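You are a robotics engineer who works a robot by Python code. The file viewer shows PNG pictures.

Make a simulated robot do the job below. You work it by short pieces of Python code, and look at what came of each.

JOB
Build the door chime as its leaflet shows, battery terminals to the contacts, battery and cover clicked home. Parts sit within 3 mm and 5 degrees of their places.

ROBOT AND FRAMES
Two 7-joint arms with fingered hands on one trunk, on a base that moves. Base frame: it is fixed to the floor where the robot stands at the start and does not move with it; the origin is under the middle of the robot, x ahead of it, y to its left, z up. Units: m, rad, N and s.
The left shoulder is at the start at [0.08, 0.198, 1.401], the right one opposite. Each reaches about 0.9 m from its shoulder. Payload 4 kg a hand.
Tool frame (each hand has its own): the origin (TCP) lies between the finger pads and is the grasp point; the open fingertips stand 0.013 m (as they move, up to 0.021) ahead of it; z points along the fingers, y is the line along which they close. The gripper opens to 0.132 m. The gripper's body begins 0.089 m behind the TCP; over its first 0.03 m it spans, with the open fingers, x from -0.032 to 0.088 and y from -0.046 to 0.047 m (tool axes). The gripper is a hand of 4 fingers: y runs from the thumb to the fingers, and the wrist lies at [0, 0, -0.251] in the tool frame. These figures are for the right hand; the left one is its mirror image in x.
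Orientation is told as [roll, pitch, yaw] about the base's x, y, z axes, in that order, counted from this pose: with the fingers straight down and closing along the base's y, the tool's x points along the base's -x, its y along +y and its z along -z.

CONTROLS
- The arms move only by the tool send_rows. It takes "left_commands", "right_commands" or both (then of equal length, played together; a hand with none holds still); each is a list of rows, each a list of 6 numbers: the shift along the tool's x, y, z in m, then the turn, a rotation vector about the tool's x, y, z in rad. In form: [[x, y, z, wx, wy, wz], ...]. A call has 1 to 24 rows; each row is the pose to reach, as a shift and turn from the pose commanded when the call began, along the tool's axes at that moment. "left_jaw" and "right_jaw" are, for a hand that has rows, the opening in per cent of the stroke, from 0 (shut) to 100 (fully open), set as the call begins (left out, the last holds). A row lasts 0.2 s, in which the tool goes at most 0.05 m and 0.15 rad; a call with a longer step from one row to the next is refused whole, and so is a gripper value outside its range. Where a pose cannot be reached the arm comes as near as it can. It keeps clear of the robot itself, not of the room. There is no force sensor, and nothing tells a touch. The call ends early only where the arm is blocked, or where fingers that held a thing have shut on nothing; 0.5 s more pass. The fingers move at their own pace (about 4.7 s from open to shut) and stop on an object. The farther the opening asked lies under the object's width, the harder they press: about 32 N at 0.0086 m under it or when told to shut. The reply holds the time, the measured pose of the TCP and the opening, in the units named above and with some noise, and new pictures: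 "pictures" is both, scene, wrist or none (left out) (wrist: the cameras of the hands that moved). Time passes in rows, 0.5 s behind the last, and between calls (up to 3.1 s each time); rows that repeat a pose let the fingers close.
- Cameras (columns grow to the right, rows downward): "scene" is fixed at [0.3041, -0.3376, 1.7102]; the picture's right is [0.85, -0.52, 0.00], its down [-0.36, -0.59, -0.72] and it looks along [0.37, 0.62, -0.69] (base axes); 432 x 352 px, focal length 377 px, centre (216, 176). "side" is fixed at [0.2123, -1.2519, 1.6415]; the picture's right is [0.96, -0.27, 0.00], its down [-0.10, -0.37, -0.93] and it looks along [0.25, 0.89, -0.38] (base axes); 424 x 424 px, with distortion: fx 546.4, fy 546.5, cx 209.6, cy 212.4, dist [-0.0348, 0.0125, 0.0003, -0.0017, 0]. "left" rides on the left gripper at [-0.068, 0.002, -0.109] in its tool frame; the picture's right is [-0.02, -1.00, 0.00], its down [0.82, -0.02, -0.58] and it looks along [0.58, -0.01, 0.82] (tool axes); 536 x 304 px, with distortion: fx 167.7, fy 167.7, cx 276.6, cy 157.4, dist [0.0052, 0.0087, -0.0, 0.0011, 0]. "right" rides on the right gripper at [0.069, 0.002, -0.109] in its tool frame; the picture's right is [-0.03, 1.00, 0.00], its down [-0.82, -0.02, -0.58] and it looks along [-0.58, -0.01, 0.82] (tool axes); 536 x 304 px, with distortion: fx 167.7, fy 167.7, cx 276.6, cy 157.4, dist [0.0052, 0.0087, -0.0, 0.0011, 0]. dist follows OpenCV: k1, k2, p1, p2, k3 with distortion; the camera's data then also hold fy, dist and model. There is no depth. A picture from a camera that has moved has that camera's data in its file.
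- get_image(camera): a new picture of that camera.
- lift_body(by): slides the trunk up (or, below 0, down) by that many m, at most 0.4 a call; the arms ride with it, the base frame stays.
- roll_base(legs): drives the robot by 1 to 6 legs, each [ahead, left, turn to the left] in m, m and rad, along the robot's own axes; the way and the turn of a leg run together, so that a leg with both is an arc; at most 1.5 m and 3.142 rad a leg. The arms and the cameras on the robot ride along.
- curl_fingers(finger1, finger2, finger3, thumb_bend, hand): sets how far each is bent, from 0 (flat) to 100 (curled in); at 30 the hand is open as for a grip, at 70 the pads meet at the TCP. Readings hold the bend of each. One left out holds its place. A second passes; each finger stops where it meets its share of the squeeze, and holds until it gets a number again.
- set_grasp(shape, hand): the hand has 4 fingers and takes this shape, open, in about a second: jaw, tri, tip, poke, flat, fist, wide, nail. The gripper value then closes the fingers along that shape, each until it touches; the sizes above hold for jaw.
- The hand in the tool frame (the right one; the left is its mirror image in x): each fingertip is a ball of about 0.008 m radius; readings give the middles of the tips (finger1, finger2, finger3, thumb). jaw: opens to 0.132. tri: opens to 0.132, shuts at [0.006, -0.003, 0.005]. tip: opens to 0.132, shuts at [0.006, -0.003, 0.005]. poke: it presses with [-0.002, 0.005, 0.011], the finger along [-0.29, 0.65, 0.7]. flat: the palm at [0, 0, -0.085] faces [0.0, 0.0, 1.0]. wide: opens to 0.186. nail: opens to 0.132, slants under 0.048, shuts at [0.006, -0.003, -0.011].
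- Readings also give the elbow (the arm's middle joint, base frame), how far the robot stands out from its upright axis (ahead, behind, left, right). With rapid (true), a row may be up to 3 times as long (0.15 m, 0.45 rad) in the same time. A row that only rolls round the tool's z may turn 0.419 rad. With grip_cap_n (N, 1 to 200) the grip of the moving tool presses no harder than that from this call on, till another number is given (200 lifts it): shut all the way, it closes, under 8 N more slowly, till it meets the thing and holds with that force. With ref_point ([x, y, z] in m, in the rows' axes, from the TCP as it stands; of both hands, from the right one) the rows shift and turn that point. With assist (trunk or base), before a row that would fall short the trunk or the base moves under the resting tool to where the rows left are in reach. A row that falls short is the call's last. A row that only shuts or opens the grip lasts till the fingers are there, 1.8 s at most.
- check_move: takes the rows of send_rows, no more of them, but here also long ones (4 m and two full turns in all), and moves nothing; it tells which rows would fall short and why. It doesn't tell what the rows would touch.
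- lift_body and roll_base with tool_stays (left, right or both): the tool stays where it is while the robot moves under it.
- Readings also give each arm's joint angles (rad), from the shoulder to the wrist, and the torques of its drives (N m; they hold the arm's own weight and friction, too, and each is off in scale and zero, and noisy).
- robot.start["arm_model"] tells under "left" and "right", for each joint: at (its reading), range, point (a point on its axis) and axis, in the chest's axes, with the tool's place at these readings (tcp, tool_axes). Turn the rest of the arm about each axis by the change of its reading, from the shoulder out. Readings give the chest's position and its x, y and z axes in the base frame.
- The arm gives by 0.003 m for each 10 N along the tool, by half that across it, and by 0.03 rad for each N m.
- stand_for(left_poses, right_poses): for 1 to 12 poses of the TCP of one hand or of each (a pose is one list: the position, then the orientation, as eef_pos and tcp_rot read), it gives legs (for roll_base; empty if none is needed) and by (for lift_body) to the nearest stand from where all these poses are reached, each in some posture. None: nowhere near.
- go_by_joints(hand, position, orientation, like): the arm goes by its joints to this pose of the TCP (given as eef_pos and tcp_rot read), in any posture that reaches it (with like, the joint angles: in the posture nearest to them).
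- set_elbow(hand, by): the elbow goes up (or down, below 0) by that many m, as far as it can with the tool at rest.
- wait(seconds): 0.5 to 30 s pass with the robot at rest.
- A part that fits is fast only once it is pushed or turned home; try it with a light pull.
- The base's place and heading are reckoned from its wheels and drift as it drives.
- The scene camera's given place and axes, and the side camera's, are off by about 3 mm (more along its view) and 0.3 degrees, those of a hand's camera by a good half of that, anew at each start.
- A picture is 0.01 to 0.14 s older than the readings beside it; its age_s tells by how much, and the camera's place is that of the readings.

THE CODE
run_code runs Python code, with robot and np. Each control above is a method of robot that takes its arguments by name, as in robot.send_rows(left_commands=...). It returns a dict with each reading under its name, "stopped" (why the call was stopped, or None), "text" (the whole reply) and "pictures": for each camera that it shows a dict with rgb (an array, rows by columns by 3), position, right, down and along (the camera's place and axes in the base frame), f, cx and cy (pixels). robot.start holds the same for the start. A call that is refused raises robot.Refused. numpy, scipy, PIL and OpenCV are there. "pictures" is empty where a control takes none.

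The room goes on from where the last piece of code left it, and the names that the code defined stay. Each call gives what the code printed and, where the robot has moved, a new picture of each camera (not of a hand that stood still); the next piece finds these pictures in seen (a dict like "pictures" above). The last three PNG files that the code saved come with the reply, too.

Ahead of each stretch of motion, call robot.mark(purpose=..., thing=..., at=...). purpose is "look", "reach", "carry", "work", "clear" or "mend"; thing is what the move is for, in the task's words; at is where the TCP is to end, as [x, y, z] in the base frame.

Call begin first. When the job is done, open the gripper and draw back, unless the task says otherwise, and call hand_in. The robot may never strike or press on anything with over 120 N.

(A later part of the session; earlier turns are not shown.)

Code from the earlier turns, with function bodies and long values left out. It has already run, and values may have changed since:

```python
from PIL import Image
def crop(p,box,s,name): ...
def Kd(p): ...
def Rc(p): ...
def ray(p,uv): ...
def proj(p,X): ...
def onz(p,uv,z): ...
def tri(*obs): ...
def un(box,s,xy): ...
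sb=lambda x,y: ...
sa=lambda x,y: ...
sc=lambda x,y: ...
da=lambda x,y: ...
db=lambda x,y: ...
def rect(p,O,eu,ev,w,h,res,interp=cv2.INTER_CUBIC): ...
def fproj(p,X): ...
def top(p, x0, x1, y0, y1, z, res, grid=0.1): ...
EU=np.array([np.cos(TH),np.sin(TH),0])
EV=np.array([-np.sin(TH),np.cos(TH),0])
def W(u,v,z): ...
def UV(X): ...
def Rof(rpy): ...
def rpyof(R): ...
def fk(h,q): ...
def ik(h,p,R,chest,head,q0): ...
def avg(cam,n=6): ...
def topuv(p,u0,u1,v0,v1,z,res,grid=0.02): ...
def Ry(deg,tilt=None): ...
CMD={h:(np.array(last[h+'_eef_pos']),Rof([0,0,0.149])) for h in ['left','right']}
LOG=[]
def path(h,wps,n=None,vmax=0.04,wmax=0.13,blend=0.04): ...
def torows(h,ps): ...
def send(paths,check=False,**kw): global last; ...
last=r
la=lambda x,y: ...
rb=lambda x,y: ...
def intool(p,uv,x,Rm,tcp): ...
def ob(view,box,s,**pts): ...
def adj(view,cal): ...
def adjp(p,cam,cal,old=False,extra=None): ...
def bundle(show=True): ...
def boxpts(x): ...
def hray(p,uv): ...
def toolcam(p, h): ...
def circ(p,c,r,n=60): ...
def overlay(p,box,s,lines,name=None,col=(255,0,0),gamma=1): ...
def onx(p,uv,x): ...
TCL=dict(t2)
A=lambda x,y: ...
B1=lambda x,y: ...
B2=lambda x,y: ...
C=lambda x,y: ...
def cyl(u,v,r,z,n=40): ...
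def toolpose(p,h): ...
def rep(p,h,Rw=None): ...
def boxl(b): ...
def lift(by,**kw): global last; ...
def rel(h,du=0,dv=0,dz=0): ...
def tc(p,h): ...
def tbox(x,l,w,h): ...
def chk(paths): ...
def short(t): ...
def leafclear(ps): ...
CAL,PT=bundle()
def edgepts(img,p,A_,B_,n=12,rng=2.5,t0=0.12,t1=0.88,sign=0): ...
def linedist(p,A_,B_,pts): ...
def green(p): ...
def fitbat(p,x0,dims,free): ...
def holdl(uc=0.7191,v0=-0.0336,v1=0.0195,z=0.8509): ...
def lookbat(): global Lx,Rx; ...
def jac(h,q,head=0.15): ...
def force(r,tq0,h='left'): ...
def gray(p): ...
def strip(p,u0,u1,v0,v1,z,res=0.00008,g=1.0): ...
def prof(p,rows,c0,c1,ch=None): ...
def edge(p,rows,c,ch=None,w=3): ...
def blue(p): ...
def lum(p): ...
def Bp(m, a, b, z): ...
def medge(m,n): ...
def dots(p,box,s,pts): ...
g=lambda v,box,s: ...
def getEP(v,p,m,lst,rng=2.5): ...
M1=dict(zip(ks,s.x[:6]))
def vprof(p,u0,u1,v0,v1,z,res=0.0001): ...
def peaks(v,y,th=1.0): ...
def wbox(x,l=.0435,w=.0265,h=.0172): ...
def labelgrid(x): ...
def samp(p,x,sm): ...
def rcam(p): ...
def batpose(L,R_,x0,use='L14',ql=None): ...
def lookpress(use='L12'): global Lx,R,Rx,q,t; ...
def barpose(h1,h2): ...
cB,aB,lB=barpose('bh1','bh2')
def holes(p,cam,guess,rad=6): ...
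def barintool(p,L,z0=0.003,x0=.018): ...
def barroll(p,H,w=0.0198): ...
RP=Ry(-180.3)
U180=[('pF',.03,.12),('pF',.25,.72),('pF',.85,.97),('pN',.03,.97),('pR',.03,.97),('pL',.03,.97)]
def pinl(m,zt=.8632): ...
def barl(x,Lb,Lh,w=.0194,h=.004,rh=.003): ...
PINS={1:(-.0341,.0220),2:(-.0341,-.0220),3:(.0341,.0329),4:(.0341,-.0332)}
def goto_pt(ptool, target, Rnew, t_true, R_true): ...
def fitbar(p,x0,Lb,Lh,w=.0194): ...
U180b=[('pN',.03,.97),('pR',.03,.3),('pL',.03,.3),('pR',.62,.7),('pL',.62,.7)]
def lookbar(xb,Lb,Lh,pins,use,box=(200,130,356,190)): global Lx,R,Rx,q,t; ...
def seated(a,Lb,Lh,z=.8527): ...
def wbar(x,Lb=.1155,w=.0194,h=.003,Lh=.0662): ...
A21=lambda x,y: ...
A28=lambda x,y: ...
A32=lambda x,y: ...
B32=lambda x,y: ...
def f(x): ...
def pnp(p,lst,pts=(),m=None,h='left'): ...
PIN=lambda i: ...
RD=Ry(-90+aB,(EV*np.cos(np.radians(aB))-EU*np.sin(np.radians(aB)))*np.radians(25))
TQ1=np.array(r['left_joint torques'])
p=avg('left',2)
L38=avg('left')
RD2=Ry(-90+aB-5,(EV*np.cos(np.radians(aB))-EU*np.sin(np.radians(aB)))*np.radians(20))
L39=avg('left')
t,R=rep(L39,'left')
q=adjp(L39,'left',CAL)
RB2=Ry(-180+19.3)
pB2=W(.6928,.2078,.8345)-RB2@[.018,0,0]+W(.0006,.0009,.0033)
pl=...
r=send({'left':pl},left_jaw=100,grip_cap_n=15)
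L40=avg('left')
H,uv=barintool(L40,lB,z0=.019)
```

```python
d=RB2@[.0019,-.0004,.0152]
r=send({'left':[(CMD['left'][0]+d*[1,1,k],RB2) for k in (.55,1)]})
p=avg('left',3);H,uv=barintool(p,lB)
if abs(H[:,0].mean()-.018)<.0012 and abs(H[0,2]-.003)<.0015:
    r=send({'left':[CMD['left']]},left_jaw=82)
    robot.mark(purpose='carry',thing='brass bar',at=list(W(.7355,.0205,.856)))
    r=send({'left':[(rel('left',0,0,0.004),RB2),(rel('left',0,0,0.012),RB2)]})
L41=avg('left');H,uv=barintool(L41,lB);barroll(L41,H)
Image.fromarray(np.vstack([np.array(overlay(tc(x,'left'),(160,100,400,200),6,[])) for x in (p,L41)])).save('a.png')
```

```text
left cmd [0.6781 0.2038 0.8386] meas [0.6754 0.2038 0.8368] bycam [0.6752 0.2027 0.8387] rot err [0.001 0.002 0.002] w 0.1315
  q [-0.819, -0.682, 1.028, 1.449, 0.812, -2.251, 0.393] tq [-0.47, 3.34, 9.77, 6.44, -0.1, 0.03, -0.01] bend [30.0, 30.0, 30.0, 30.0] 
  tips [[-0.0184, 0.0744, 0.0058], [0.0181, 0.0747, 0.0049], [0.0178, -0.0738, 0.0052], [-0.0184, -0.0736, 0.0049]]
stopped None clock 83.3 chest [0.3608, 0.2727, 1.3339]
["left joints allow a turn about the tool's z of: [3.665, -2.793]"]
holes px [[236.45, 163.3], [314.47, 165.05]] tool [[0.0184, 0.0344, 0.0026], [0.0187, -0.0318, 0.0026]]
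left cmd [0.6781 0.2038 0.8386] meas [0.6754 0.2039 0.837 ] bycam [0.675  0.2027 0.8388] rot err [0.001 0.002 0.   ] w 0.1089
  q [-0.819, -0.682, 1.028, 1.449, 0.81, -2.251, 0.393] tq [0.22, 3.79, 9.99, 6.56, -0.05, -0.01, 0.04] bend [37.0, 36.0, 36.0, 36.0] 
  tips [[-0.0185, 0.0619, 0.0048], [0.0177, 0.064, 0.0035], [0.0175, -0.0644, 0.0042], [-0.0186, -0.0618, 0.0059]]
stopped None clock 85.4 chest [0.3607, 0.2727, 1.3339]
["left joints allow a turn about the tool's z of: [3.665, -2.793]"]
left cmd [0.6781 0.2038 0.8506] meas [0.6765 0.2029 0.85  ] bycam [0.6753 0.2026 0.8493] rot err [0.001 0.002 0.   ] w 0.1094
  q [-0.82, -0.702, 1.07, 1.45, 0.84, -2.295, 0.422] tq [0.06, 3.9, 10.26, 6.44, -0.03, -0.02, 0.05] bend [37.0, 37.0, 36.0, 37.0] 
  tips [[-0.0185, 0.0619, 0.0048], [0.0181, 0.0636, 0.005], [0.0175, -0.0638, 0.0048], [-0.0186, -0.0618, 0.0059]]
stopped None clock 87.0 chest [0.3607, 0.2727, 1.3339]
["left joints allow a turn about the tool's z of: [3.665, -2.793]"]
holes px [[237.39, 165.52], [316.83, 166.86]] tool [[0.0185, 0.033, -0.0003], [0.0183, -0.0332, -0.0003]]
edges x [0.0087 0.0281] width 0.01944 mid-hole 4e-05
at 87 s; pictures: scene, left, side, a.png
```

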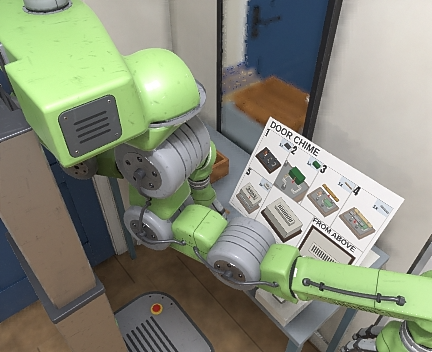

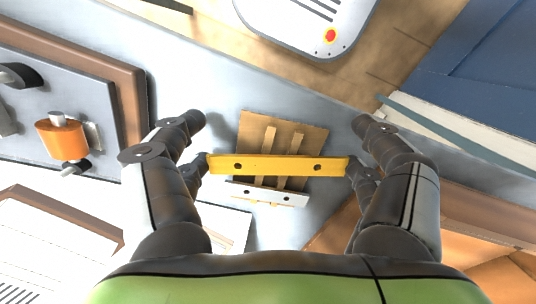

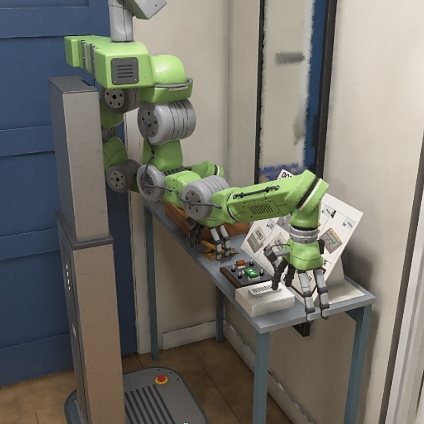

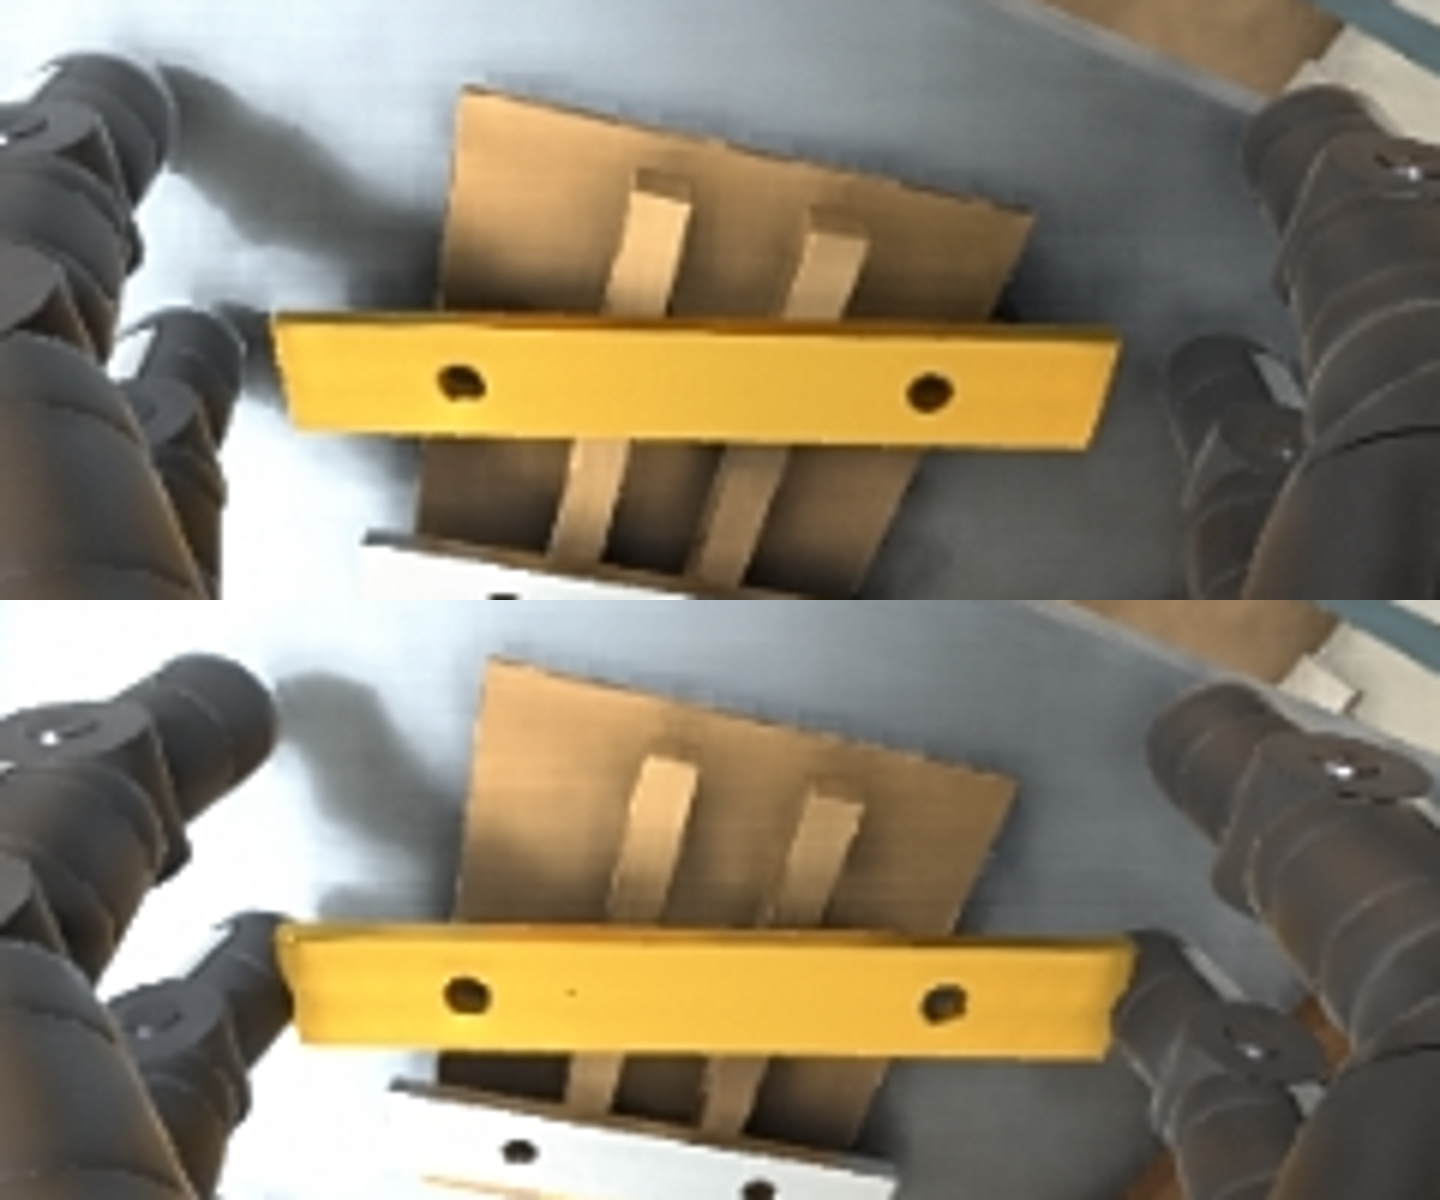

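```python
import inspect
print(UV(CMD['left'][0]))
```

```text
[0.6781 0.2038 0.8506]
at 87 s; pictures: none, as the robot has not moved
```

```python
print(last['left_fingertips'])
robot.mark(purpose='carry',thing='brass bar',at=W(.736,.0215,.860).tolist())
ps=path('left',[(rel('left',.005,-.01,.045),None),(W(.7365,.04,.902),RP),(W(.7368,.0213,.884),RP)],vmax=.03,blend=.025)
print(len(ps),[UV(p[0]) for p in ps])
r=send({'left':ps})
Lx=avg('left')
H,uv=barintool(Lx,lB,0.0);barroll(Lx,H)
xb=np.r_[H.mean(0),0,0,0]
lookbar(xb,.116,lB,(3,4),U180)
```

```text
[[-0.0185, 0.0619, 0.0048], [0.0181, 0.0636, 0.005], [0.0175, -0.0638, 0.0048], [-0.0186, -0.0618, 0.0059]]
10 [array([0.6792, 0.2016, 0.8603]), array([0.6818, 0.1958, 0.8798]), array([0.688 , 0.1794, 0.8945]), array([0.697 , 0.1536, 0.8973]), array([0.7064, 0.1265, 0.8984]), array([0.7158, 0.0994, 0.8995]), array([0.7253, 0.0724, 0.9007]), array([0.7333, 0.0463, 0.8985]), array([0.7367, 0.0285, 0.891 ]), array([0.7368, 0.0213, 0.884 ])]
left cmd [0.7368 0.0213 0.884 ] meas [0.7357 0.0194 0.8829] bycam [0.735  0.0195 0.8843] rot err [0.007 0.004 0.003] w 0.1094
  q [-0.993, 0.063, 0.902, 0.853, 0.843, -2.306, 0.262] tq [0.58, 13.44, 12.44, 6.69, -0.11, 0.0, 0.01] bend [37.0, 37.0, 37.0, 37.0] 
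  tips [[-0.0185, 0.0619, 0.0048], [0.0181, 0.0636, 0.005], [0.0181, -0.0633, 0.0051], [-0.0186, -0.0618, 0.0059]]
stopped None clock 89.4 chest [0.3621, 0.2714, 1.3295]
["left joints allow a turn about the tool's z of: [3.491, -2.967]"]
holes px [[237.14, 166.89], [316.89, 166.96]] tool [[0.0193, 0.0332, -0.0011], [0.0178, -0.033, -0.0011]]
edges x [0.0082 0.0286] width 0.02036 mid-hole -0.00018
F [-0.86 -0.04  0.35  0.05 -0.01  0.02]
pnp tcp [0.7361 0.0203 0.8843] minus cmd [-0.0007 -0.001   0.0003] rot-cmd [0.38 0.05 0.42] res 0.68
hole-pin 3 [ 0.0008 -0.      0.0198]
hole-pin 4 [ 0.0012 -0.0001  0.0194]
at 89 s; pictures: scene, left, side, a.png, b.png, c.png
```

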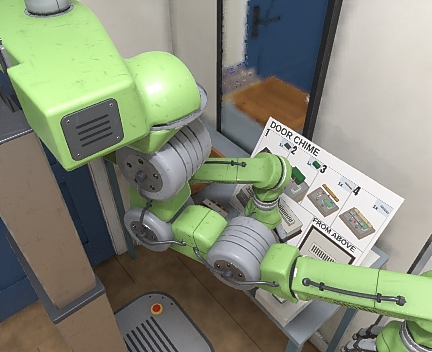

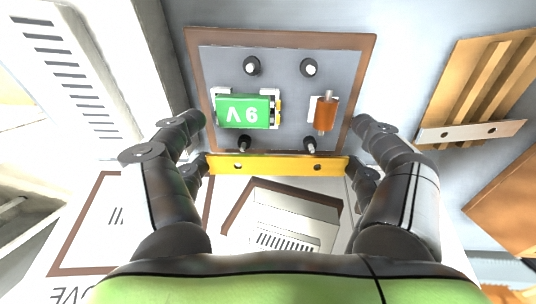

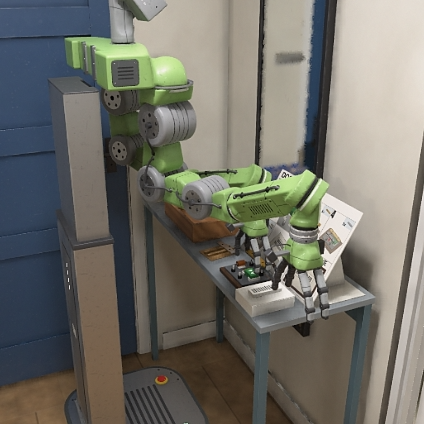

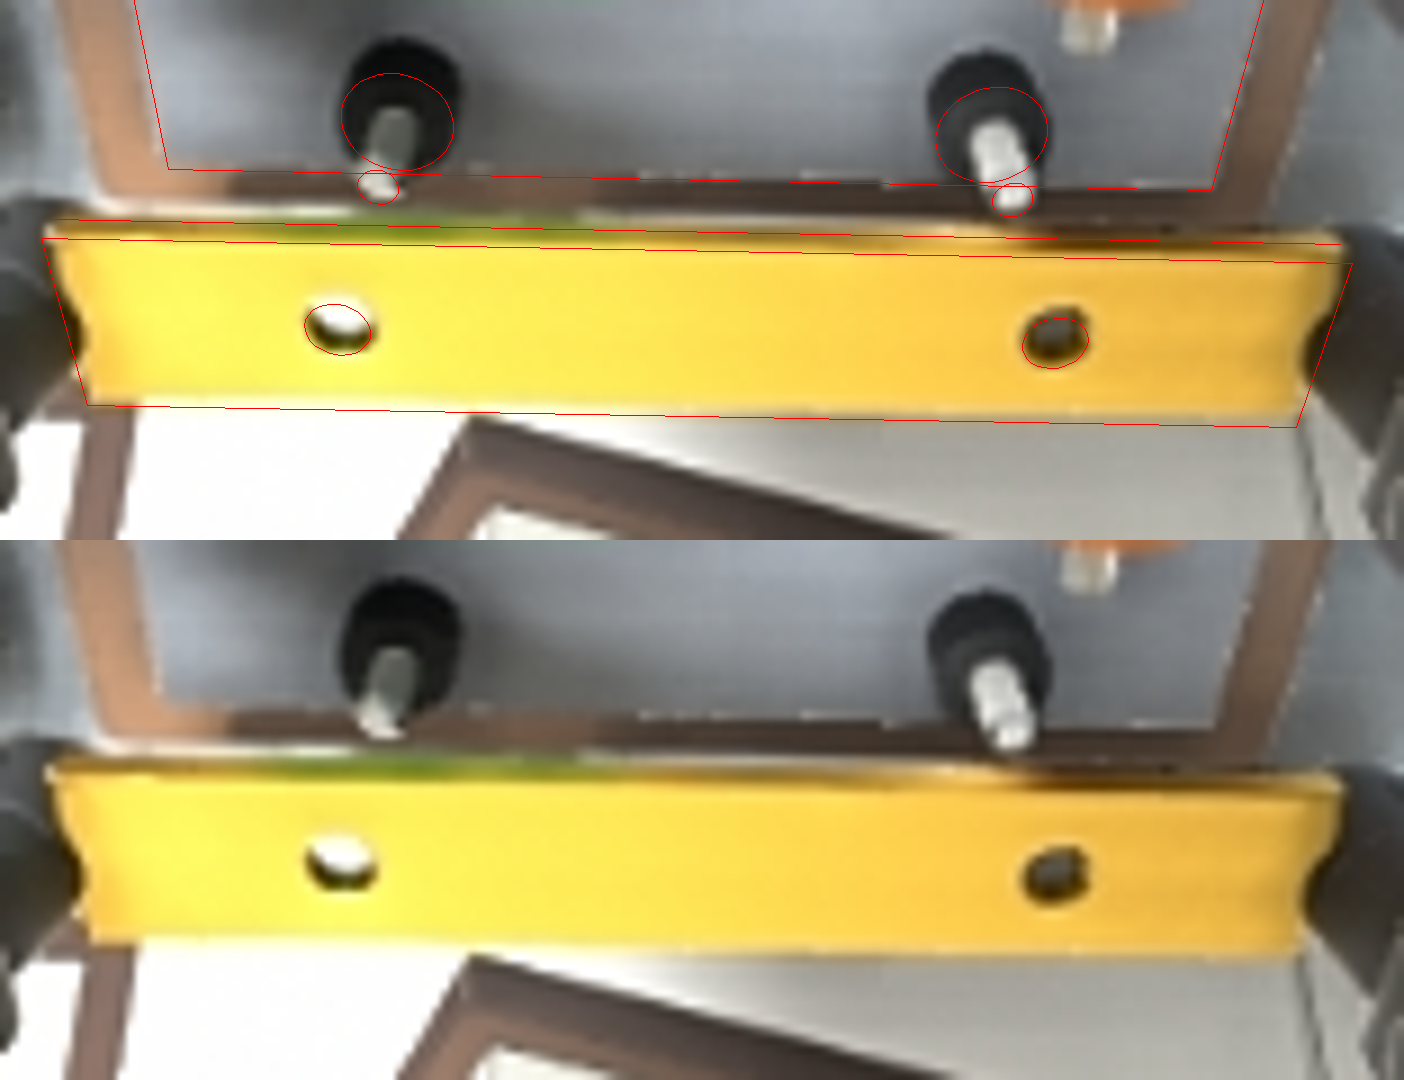

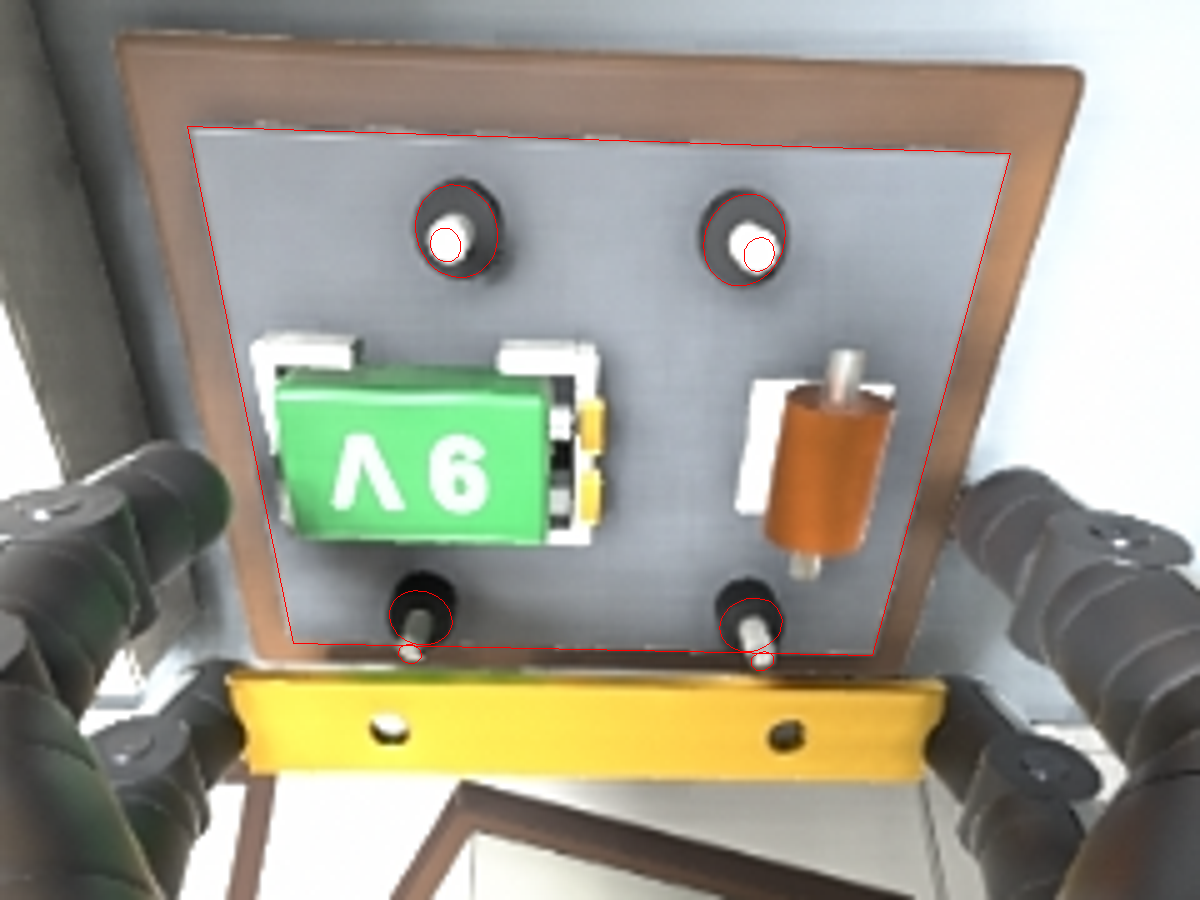

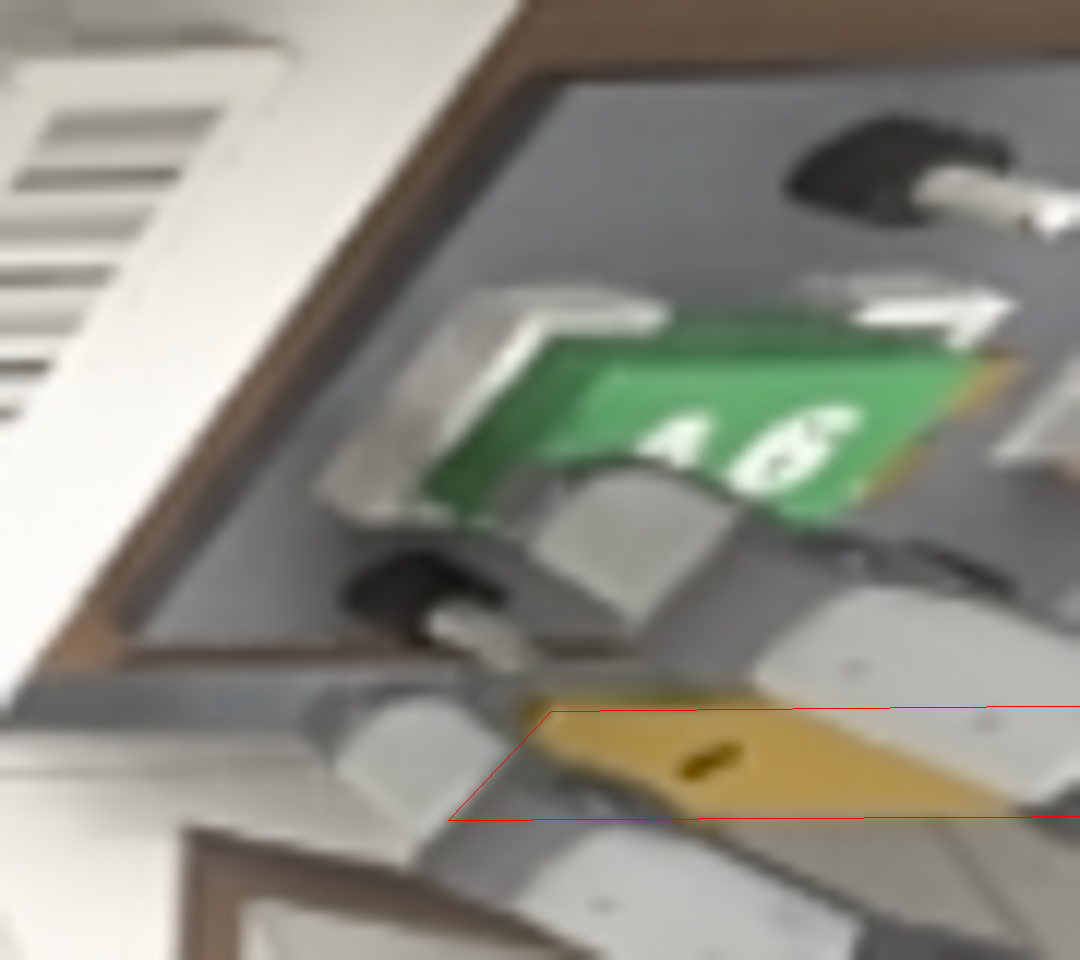

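```python
def baredges(p,c,L,w=.0196,h=.003):
    res={}
    for nm,sx,dz,sg in [('neartop',-1,0,1),('far',1,0,-1),('farB',1,0,1)]:
        A_,B_=c+[sx*w/2,L/2-.012,dz],c+[sx*w/2,-L/2+.012,dz]
        im=p['rgb'][...,0].astype(float)-p['rgb'][...,2]
        e=edgepts(im,TCL,A_,B_,n=24,rng=2,t0=0,t1=1,sign=sg)
        X=np.array([onz(TCL,u,c[2]) for u in e])
        if len(X)>5:
            k=np.polyfit(X[:,1],X[:,0],1);print(nm,len(X),'x0',k[1].round(5),'slope deg',np.degrees(k[0]).round(2),'sd',np.std(X[:,0]-np.polyval(k,X[:,1])).round(5))
baredges(Lx,np.array([.0184,0,-.0003]),.116)
pprev=LOG[-2][3]
baredges(pprev,np.array([.0184,0,-.0003]),.116)
a=overlay(TCL|{'rgb':pprev['rgb']},(200,145,356,190),9,barl(np.array([.0184,0,-.0003,0,0,0]),.116,lB,h=.003));b=overlay(TCL|{'rgb':Lx['rgb']},(200,145,356,190),9,barl(np.array([.0184,0,-.0003,0,0,0]),.116,lB,h=.003))
Image.fromarray(np.vstack([np.array(a),np.array(b)])).save('a.png')
```

```text
neartop 24 x0 0.00765 slope deg -0.02 sd 0.00043
far 24 x0 0.028 slope deg -0.11 sd 0.00015
farB 24 x0 0.0282 slope deg 0.0 sd 0.0
neartop 24 x0 0.00745 slope deg -0.8 sd 0.0004
far 24 x0 0.02826 slope deg 0.34 sd 0.00012
farB 24 x0 0.0282 slope deg 0.0 sd 0.0
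at 89 s; pictures: a.png
```

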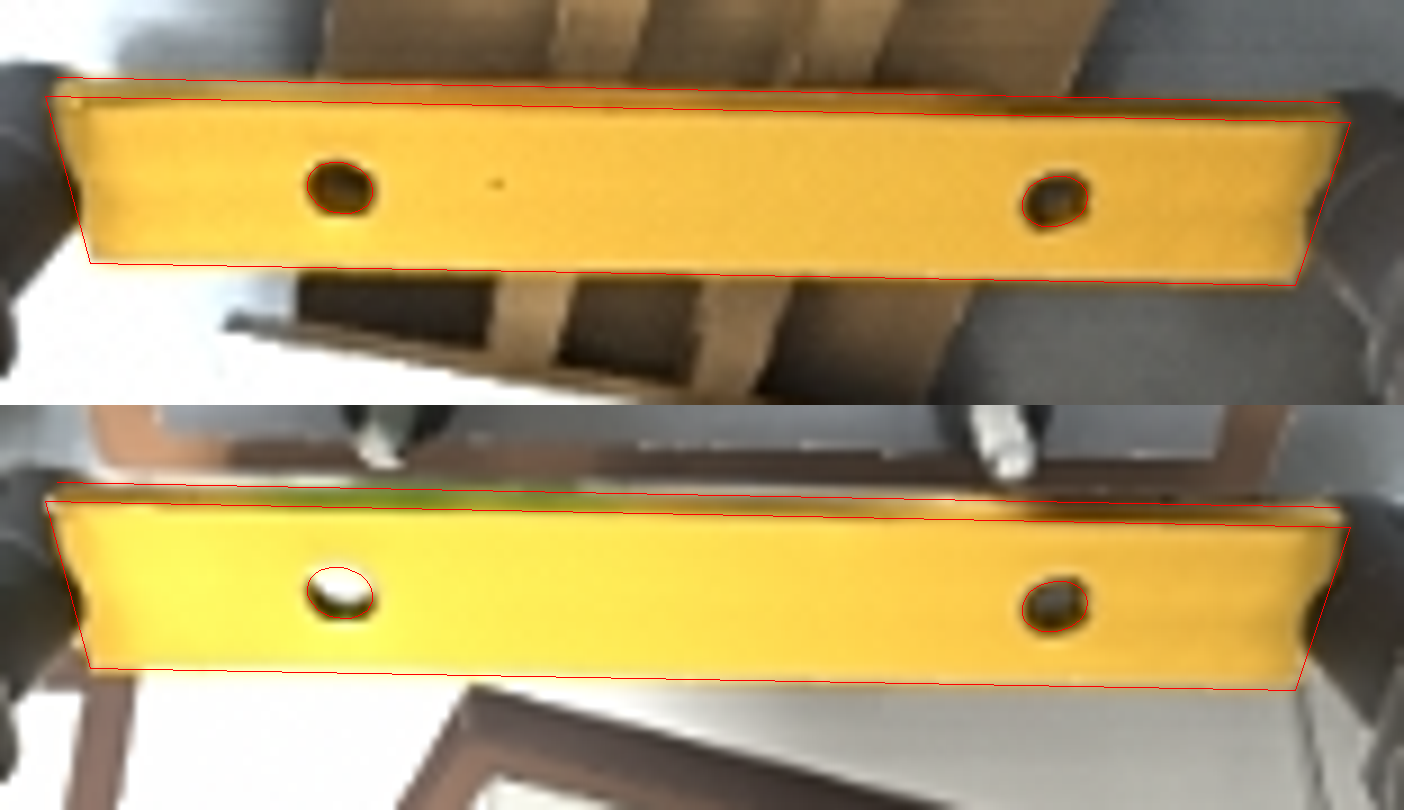

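```python
xb=np.array([.0184,-.0001,-.0003,0,0,0])
RP4=Ry(-180.5,EV*np.radians(4))
HB=xb[:3]+[0,0,.003]
mid34=(Bp(M1,*PINS[3],.8628)+Bp(M1,*PINS[4],.8628))/2
tgt=goto_pt(HB,mid34+[0,0,.0035],RP4,t,R);print(UV(tgt))
r=send({'left':path('left',[(tgt,RP4)],n=3)})
lookbar(xb,.116,lB,(3,4),U180b)
```

```text
[0.7362 0.0212 0.87  ]
left cmd [0.7362 0.0212 0.87  ] meas [0.7347 0.0204 0.8694] bycam [0.7351 0.02   0.8686] rot err [ 0.005  0.001 -0.002] w 0.1096
  q [-0.963, 0.103, 0.859, 0.808, 0.883, -2.278, 0.22] tq [-0.21, 13.26, 12.79, 6.77, 0.03, -0.04, 0.06] bend [37.0, 37.0, 37.0, 37.0] 
  tips [[-0.0185, 0.0619, 0.0048], [0.0181, 0.0636, 0.005], [0.0181, -0.0633, 0.0051], [-0.0186, -0.0618, 0.0059]]
stopped None clock 90.5 chest [0.3623, 0.2714, 1.3295]
["left joints allow a turn about the tool's z of: [3.316, -2.967]"]
F [ 0.65 -0.48 -0.8   0.01  0.07 -0.02]
pnp tcp [0.7358 0.0199 0.8698] minus cmd [-0.0004 -0.0013 -0.0002] rot-cmd [ 0.25 -0.08  0.01] res 0.32
hole-pin 3 [ 0.0005 -0.0004  0.0031]
hole-pin 4 [ 0.0001 -0.0005  0.0029]
at 90 s; pictures: scene, left, side, a.png, b.png, c.png
```

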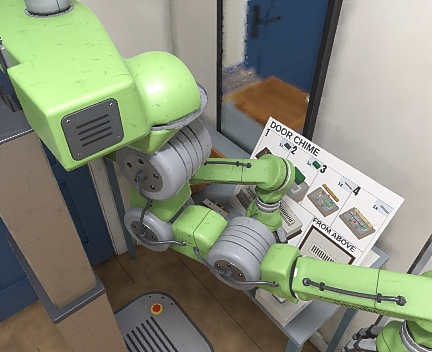

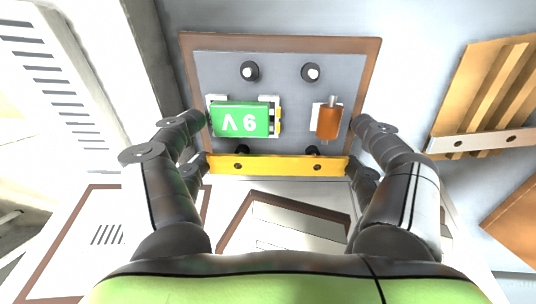

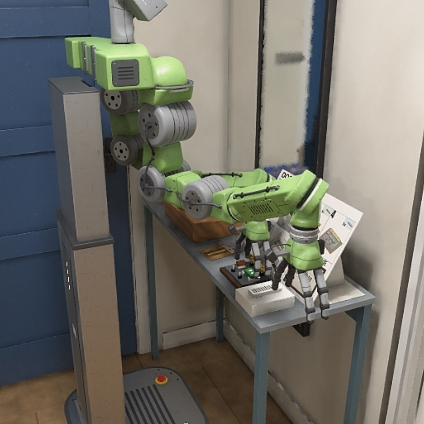

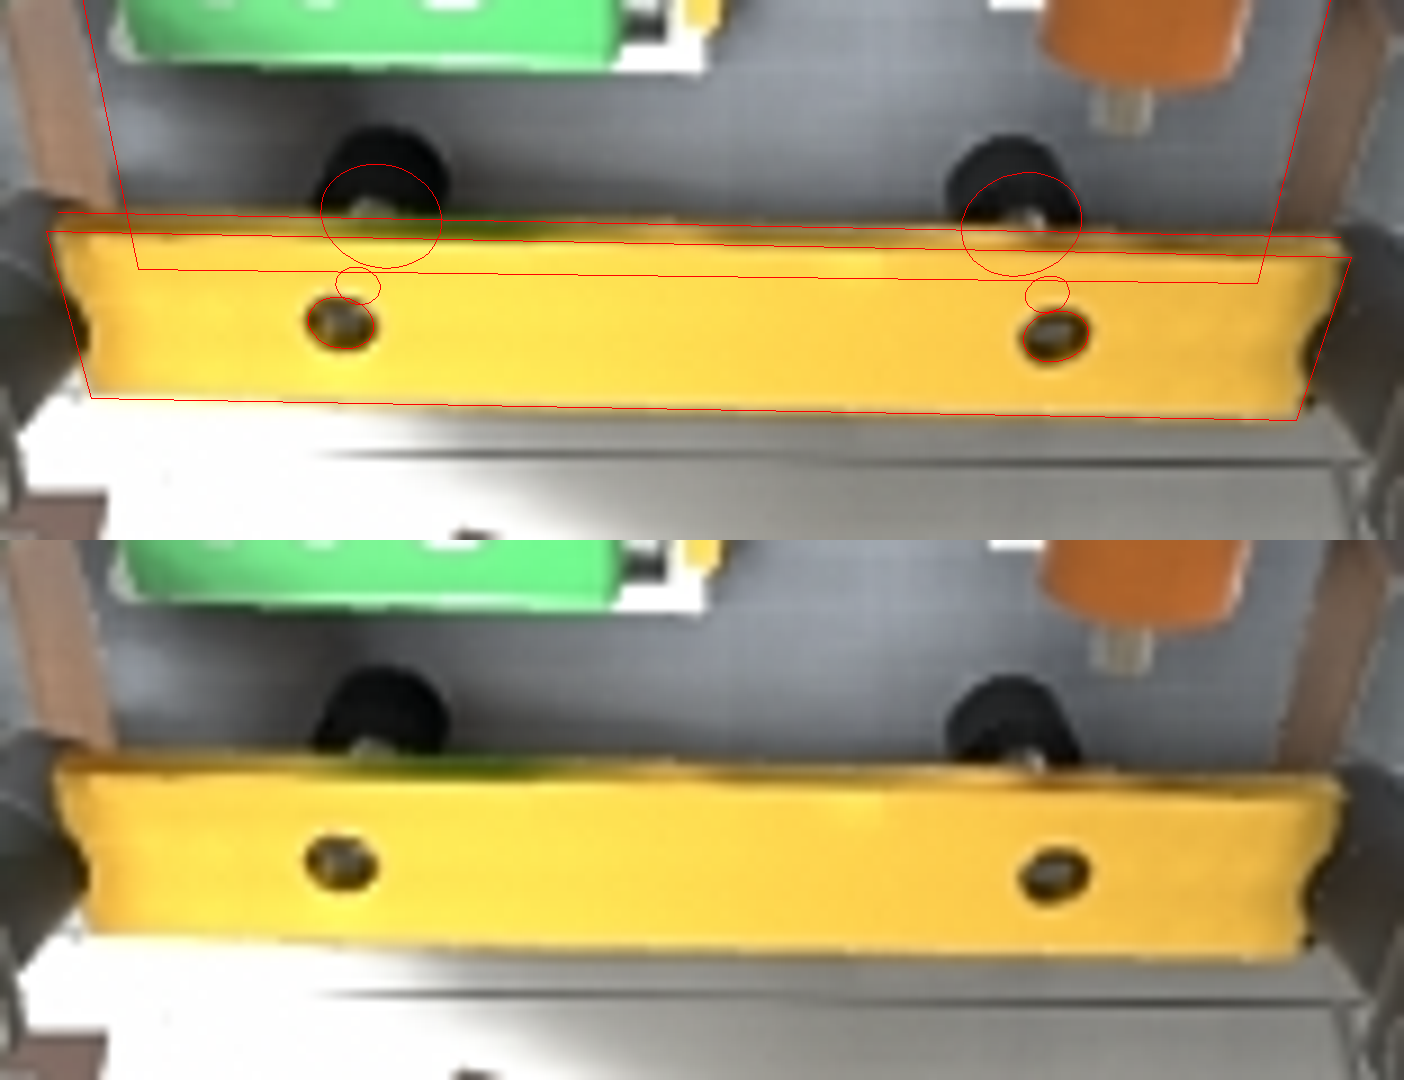

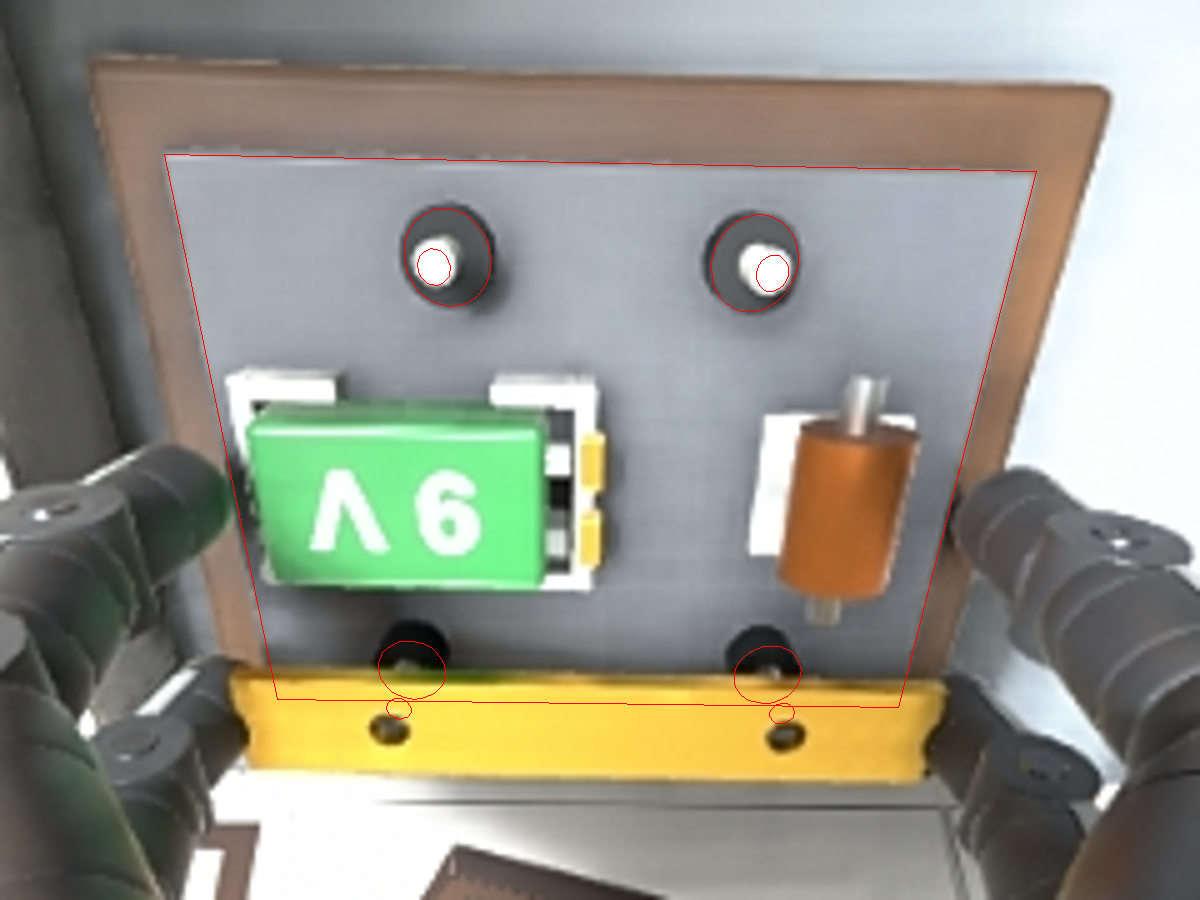

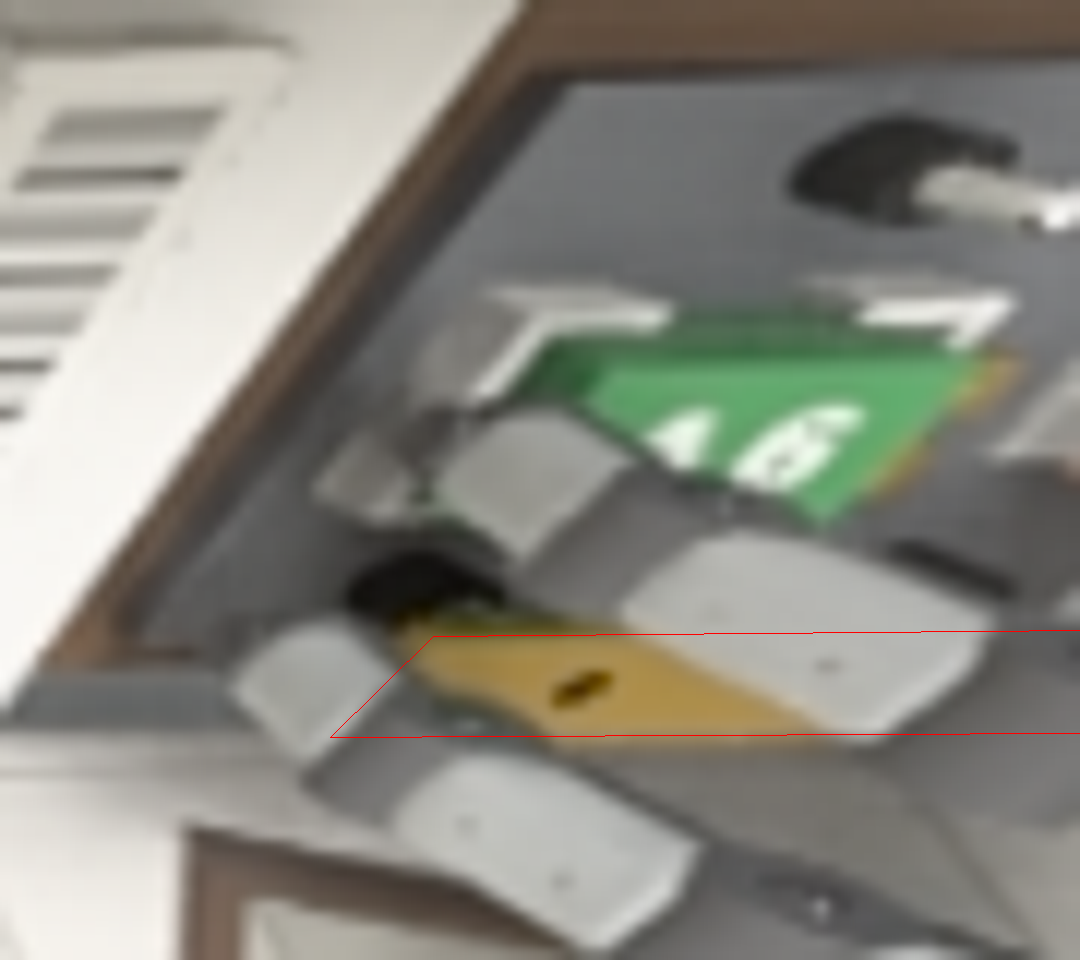

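```python
r=send({'left':path('left',[(rel('left',-.0003,.0004,-.003),None),(rel('left',-.0003,.0004,-.0115),None)],n=5,blend=.001)})
lookbar(xb,.116,lB,(3,4),U180b)
```

```text
left cmd [0.7359 0.0216 0.8585] meas [0.734  0.0198 0.8574] bycam [0.7349 0.0203 0.8597] rot err [ 0.005  0.001 -0.002] w 0.1082
  q [-0.965, 0.108, 0.829, 0.81, 0.857, -2.239, 0.195] tq [-0.12, 13.09, 12.63, 6.43, -0.12, -0.06, 0.01] bend [37.0, 37.0, 37.0, 37.0] 
  tips [[-0.017, 0.0634, 0.0048], [0.0181, 0.0636, 0.005], [0.0178, -0.0633, 0.0042], [-0.0186, -0.0618, 0.0059]]
stopped None clock 91.7 chest [0.3623, 0.2712, 1.3295]
["left joints allow a turn about the tool's z of: [3.316, -2.967]"]
F [-0.14 -0.16  0.38 -0.02  0.08  0.03]
pnp tcp [0.7349 0.0198 0.8587] minus cmd [-0.001  -0.0019  0.0002] rot-cmd [ 0.13 -0.08  0.11] res 0.64
hole-pin 3 [-0.0004 -0.0005 -0.008 ]
hole-pin 4 [-0.0007 -0.0006 -0.0081]
at 92 s; pictures: scene, left, side, a.png, b.png, c.png
```

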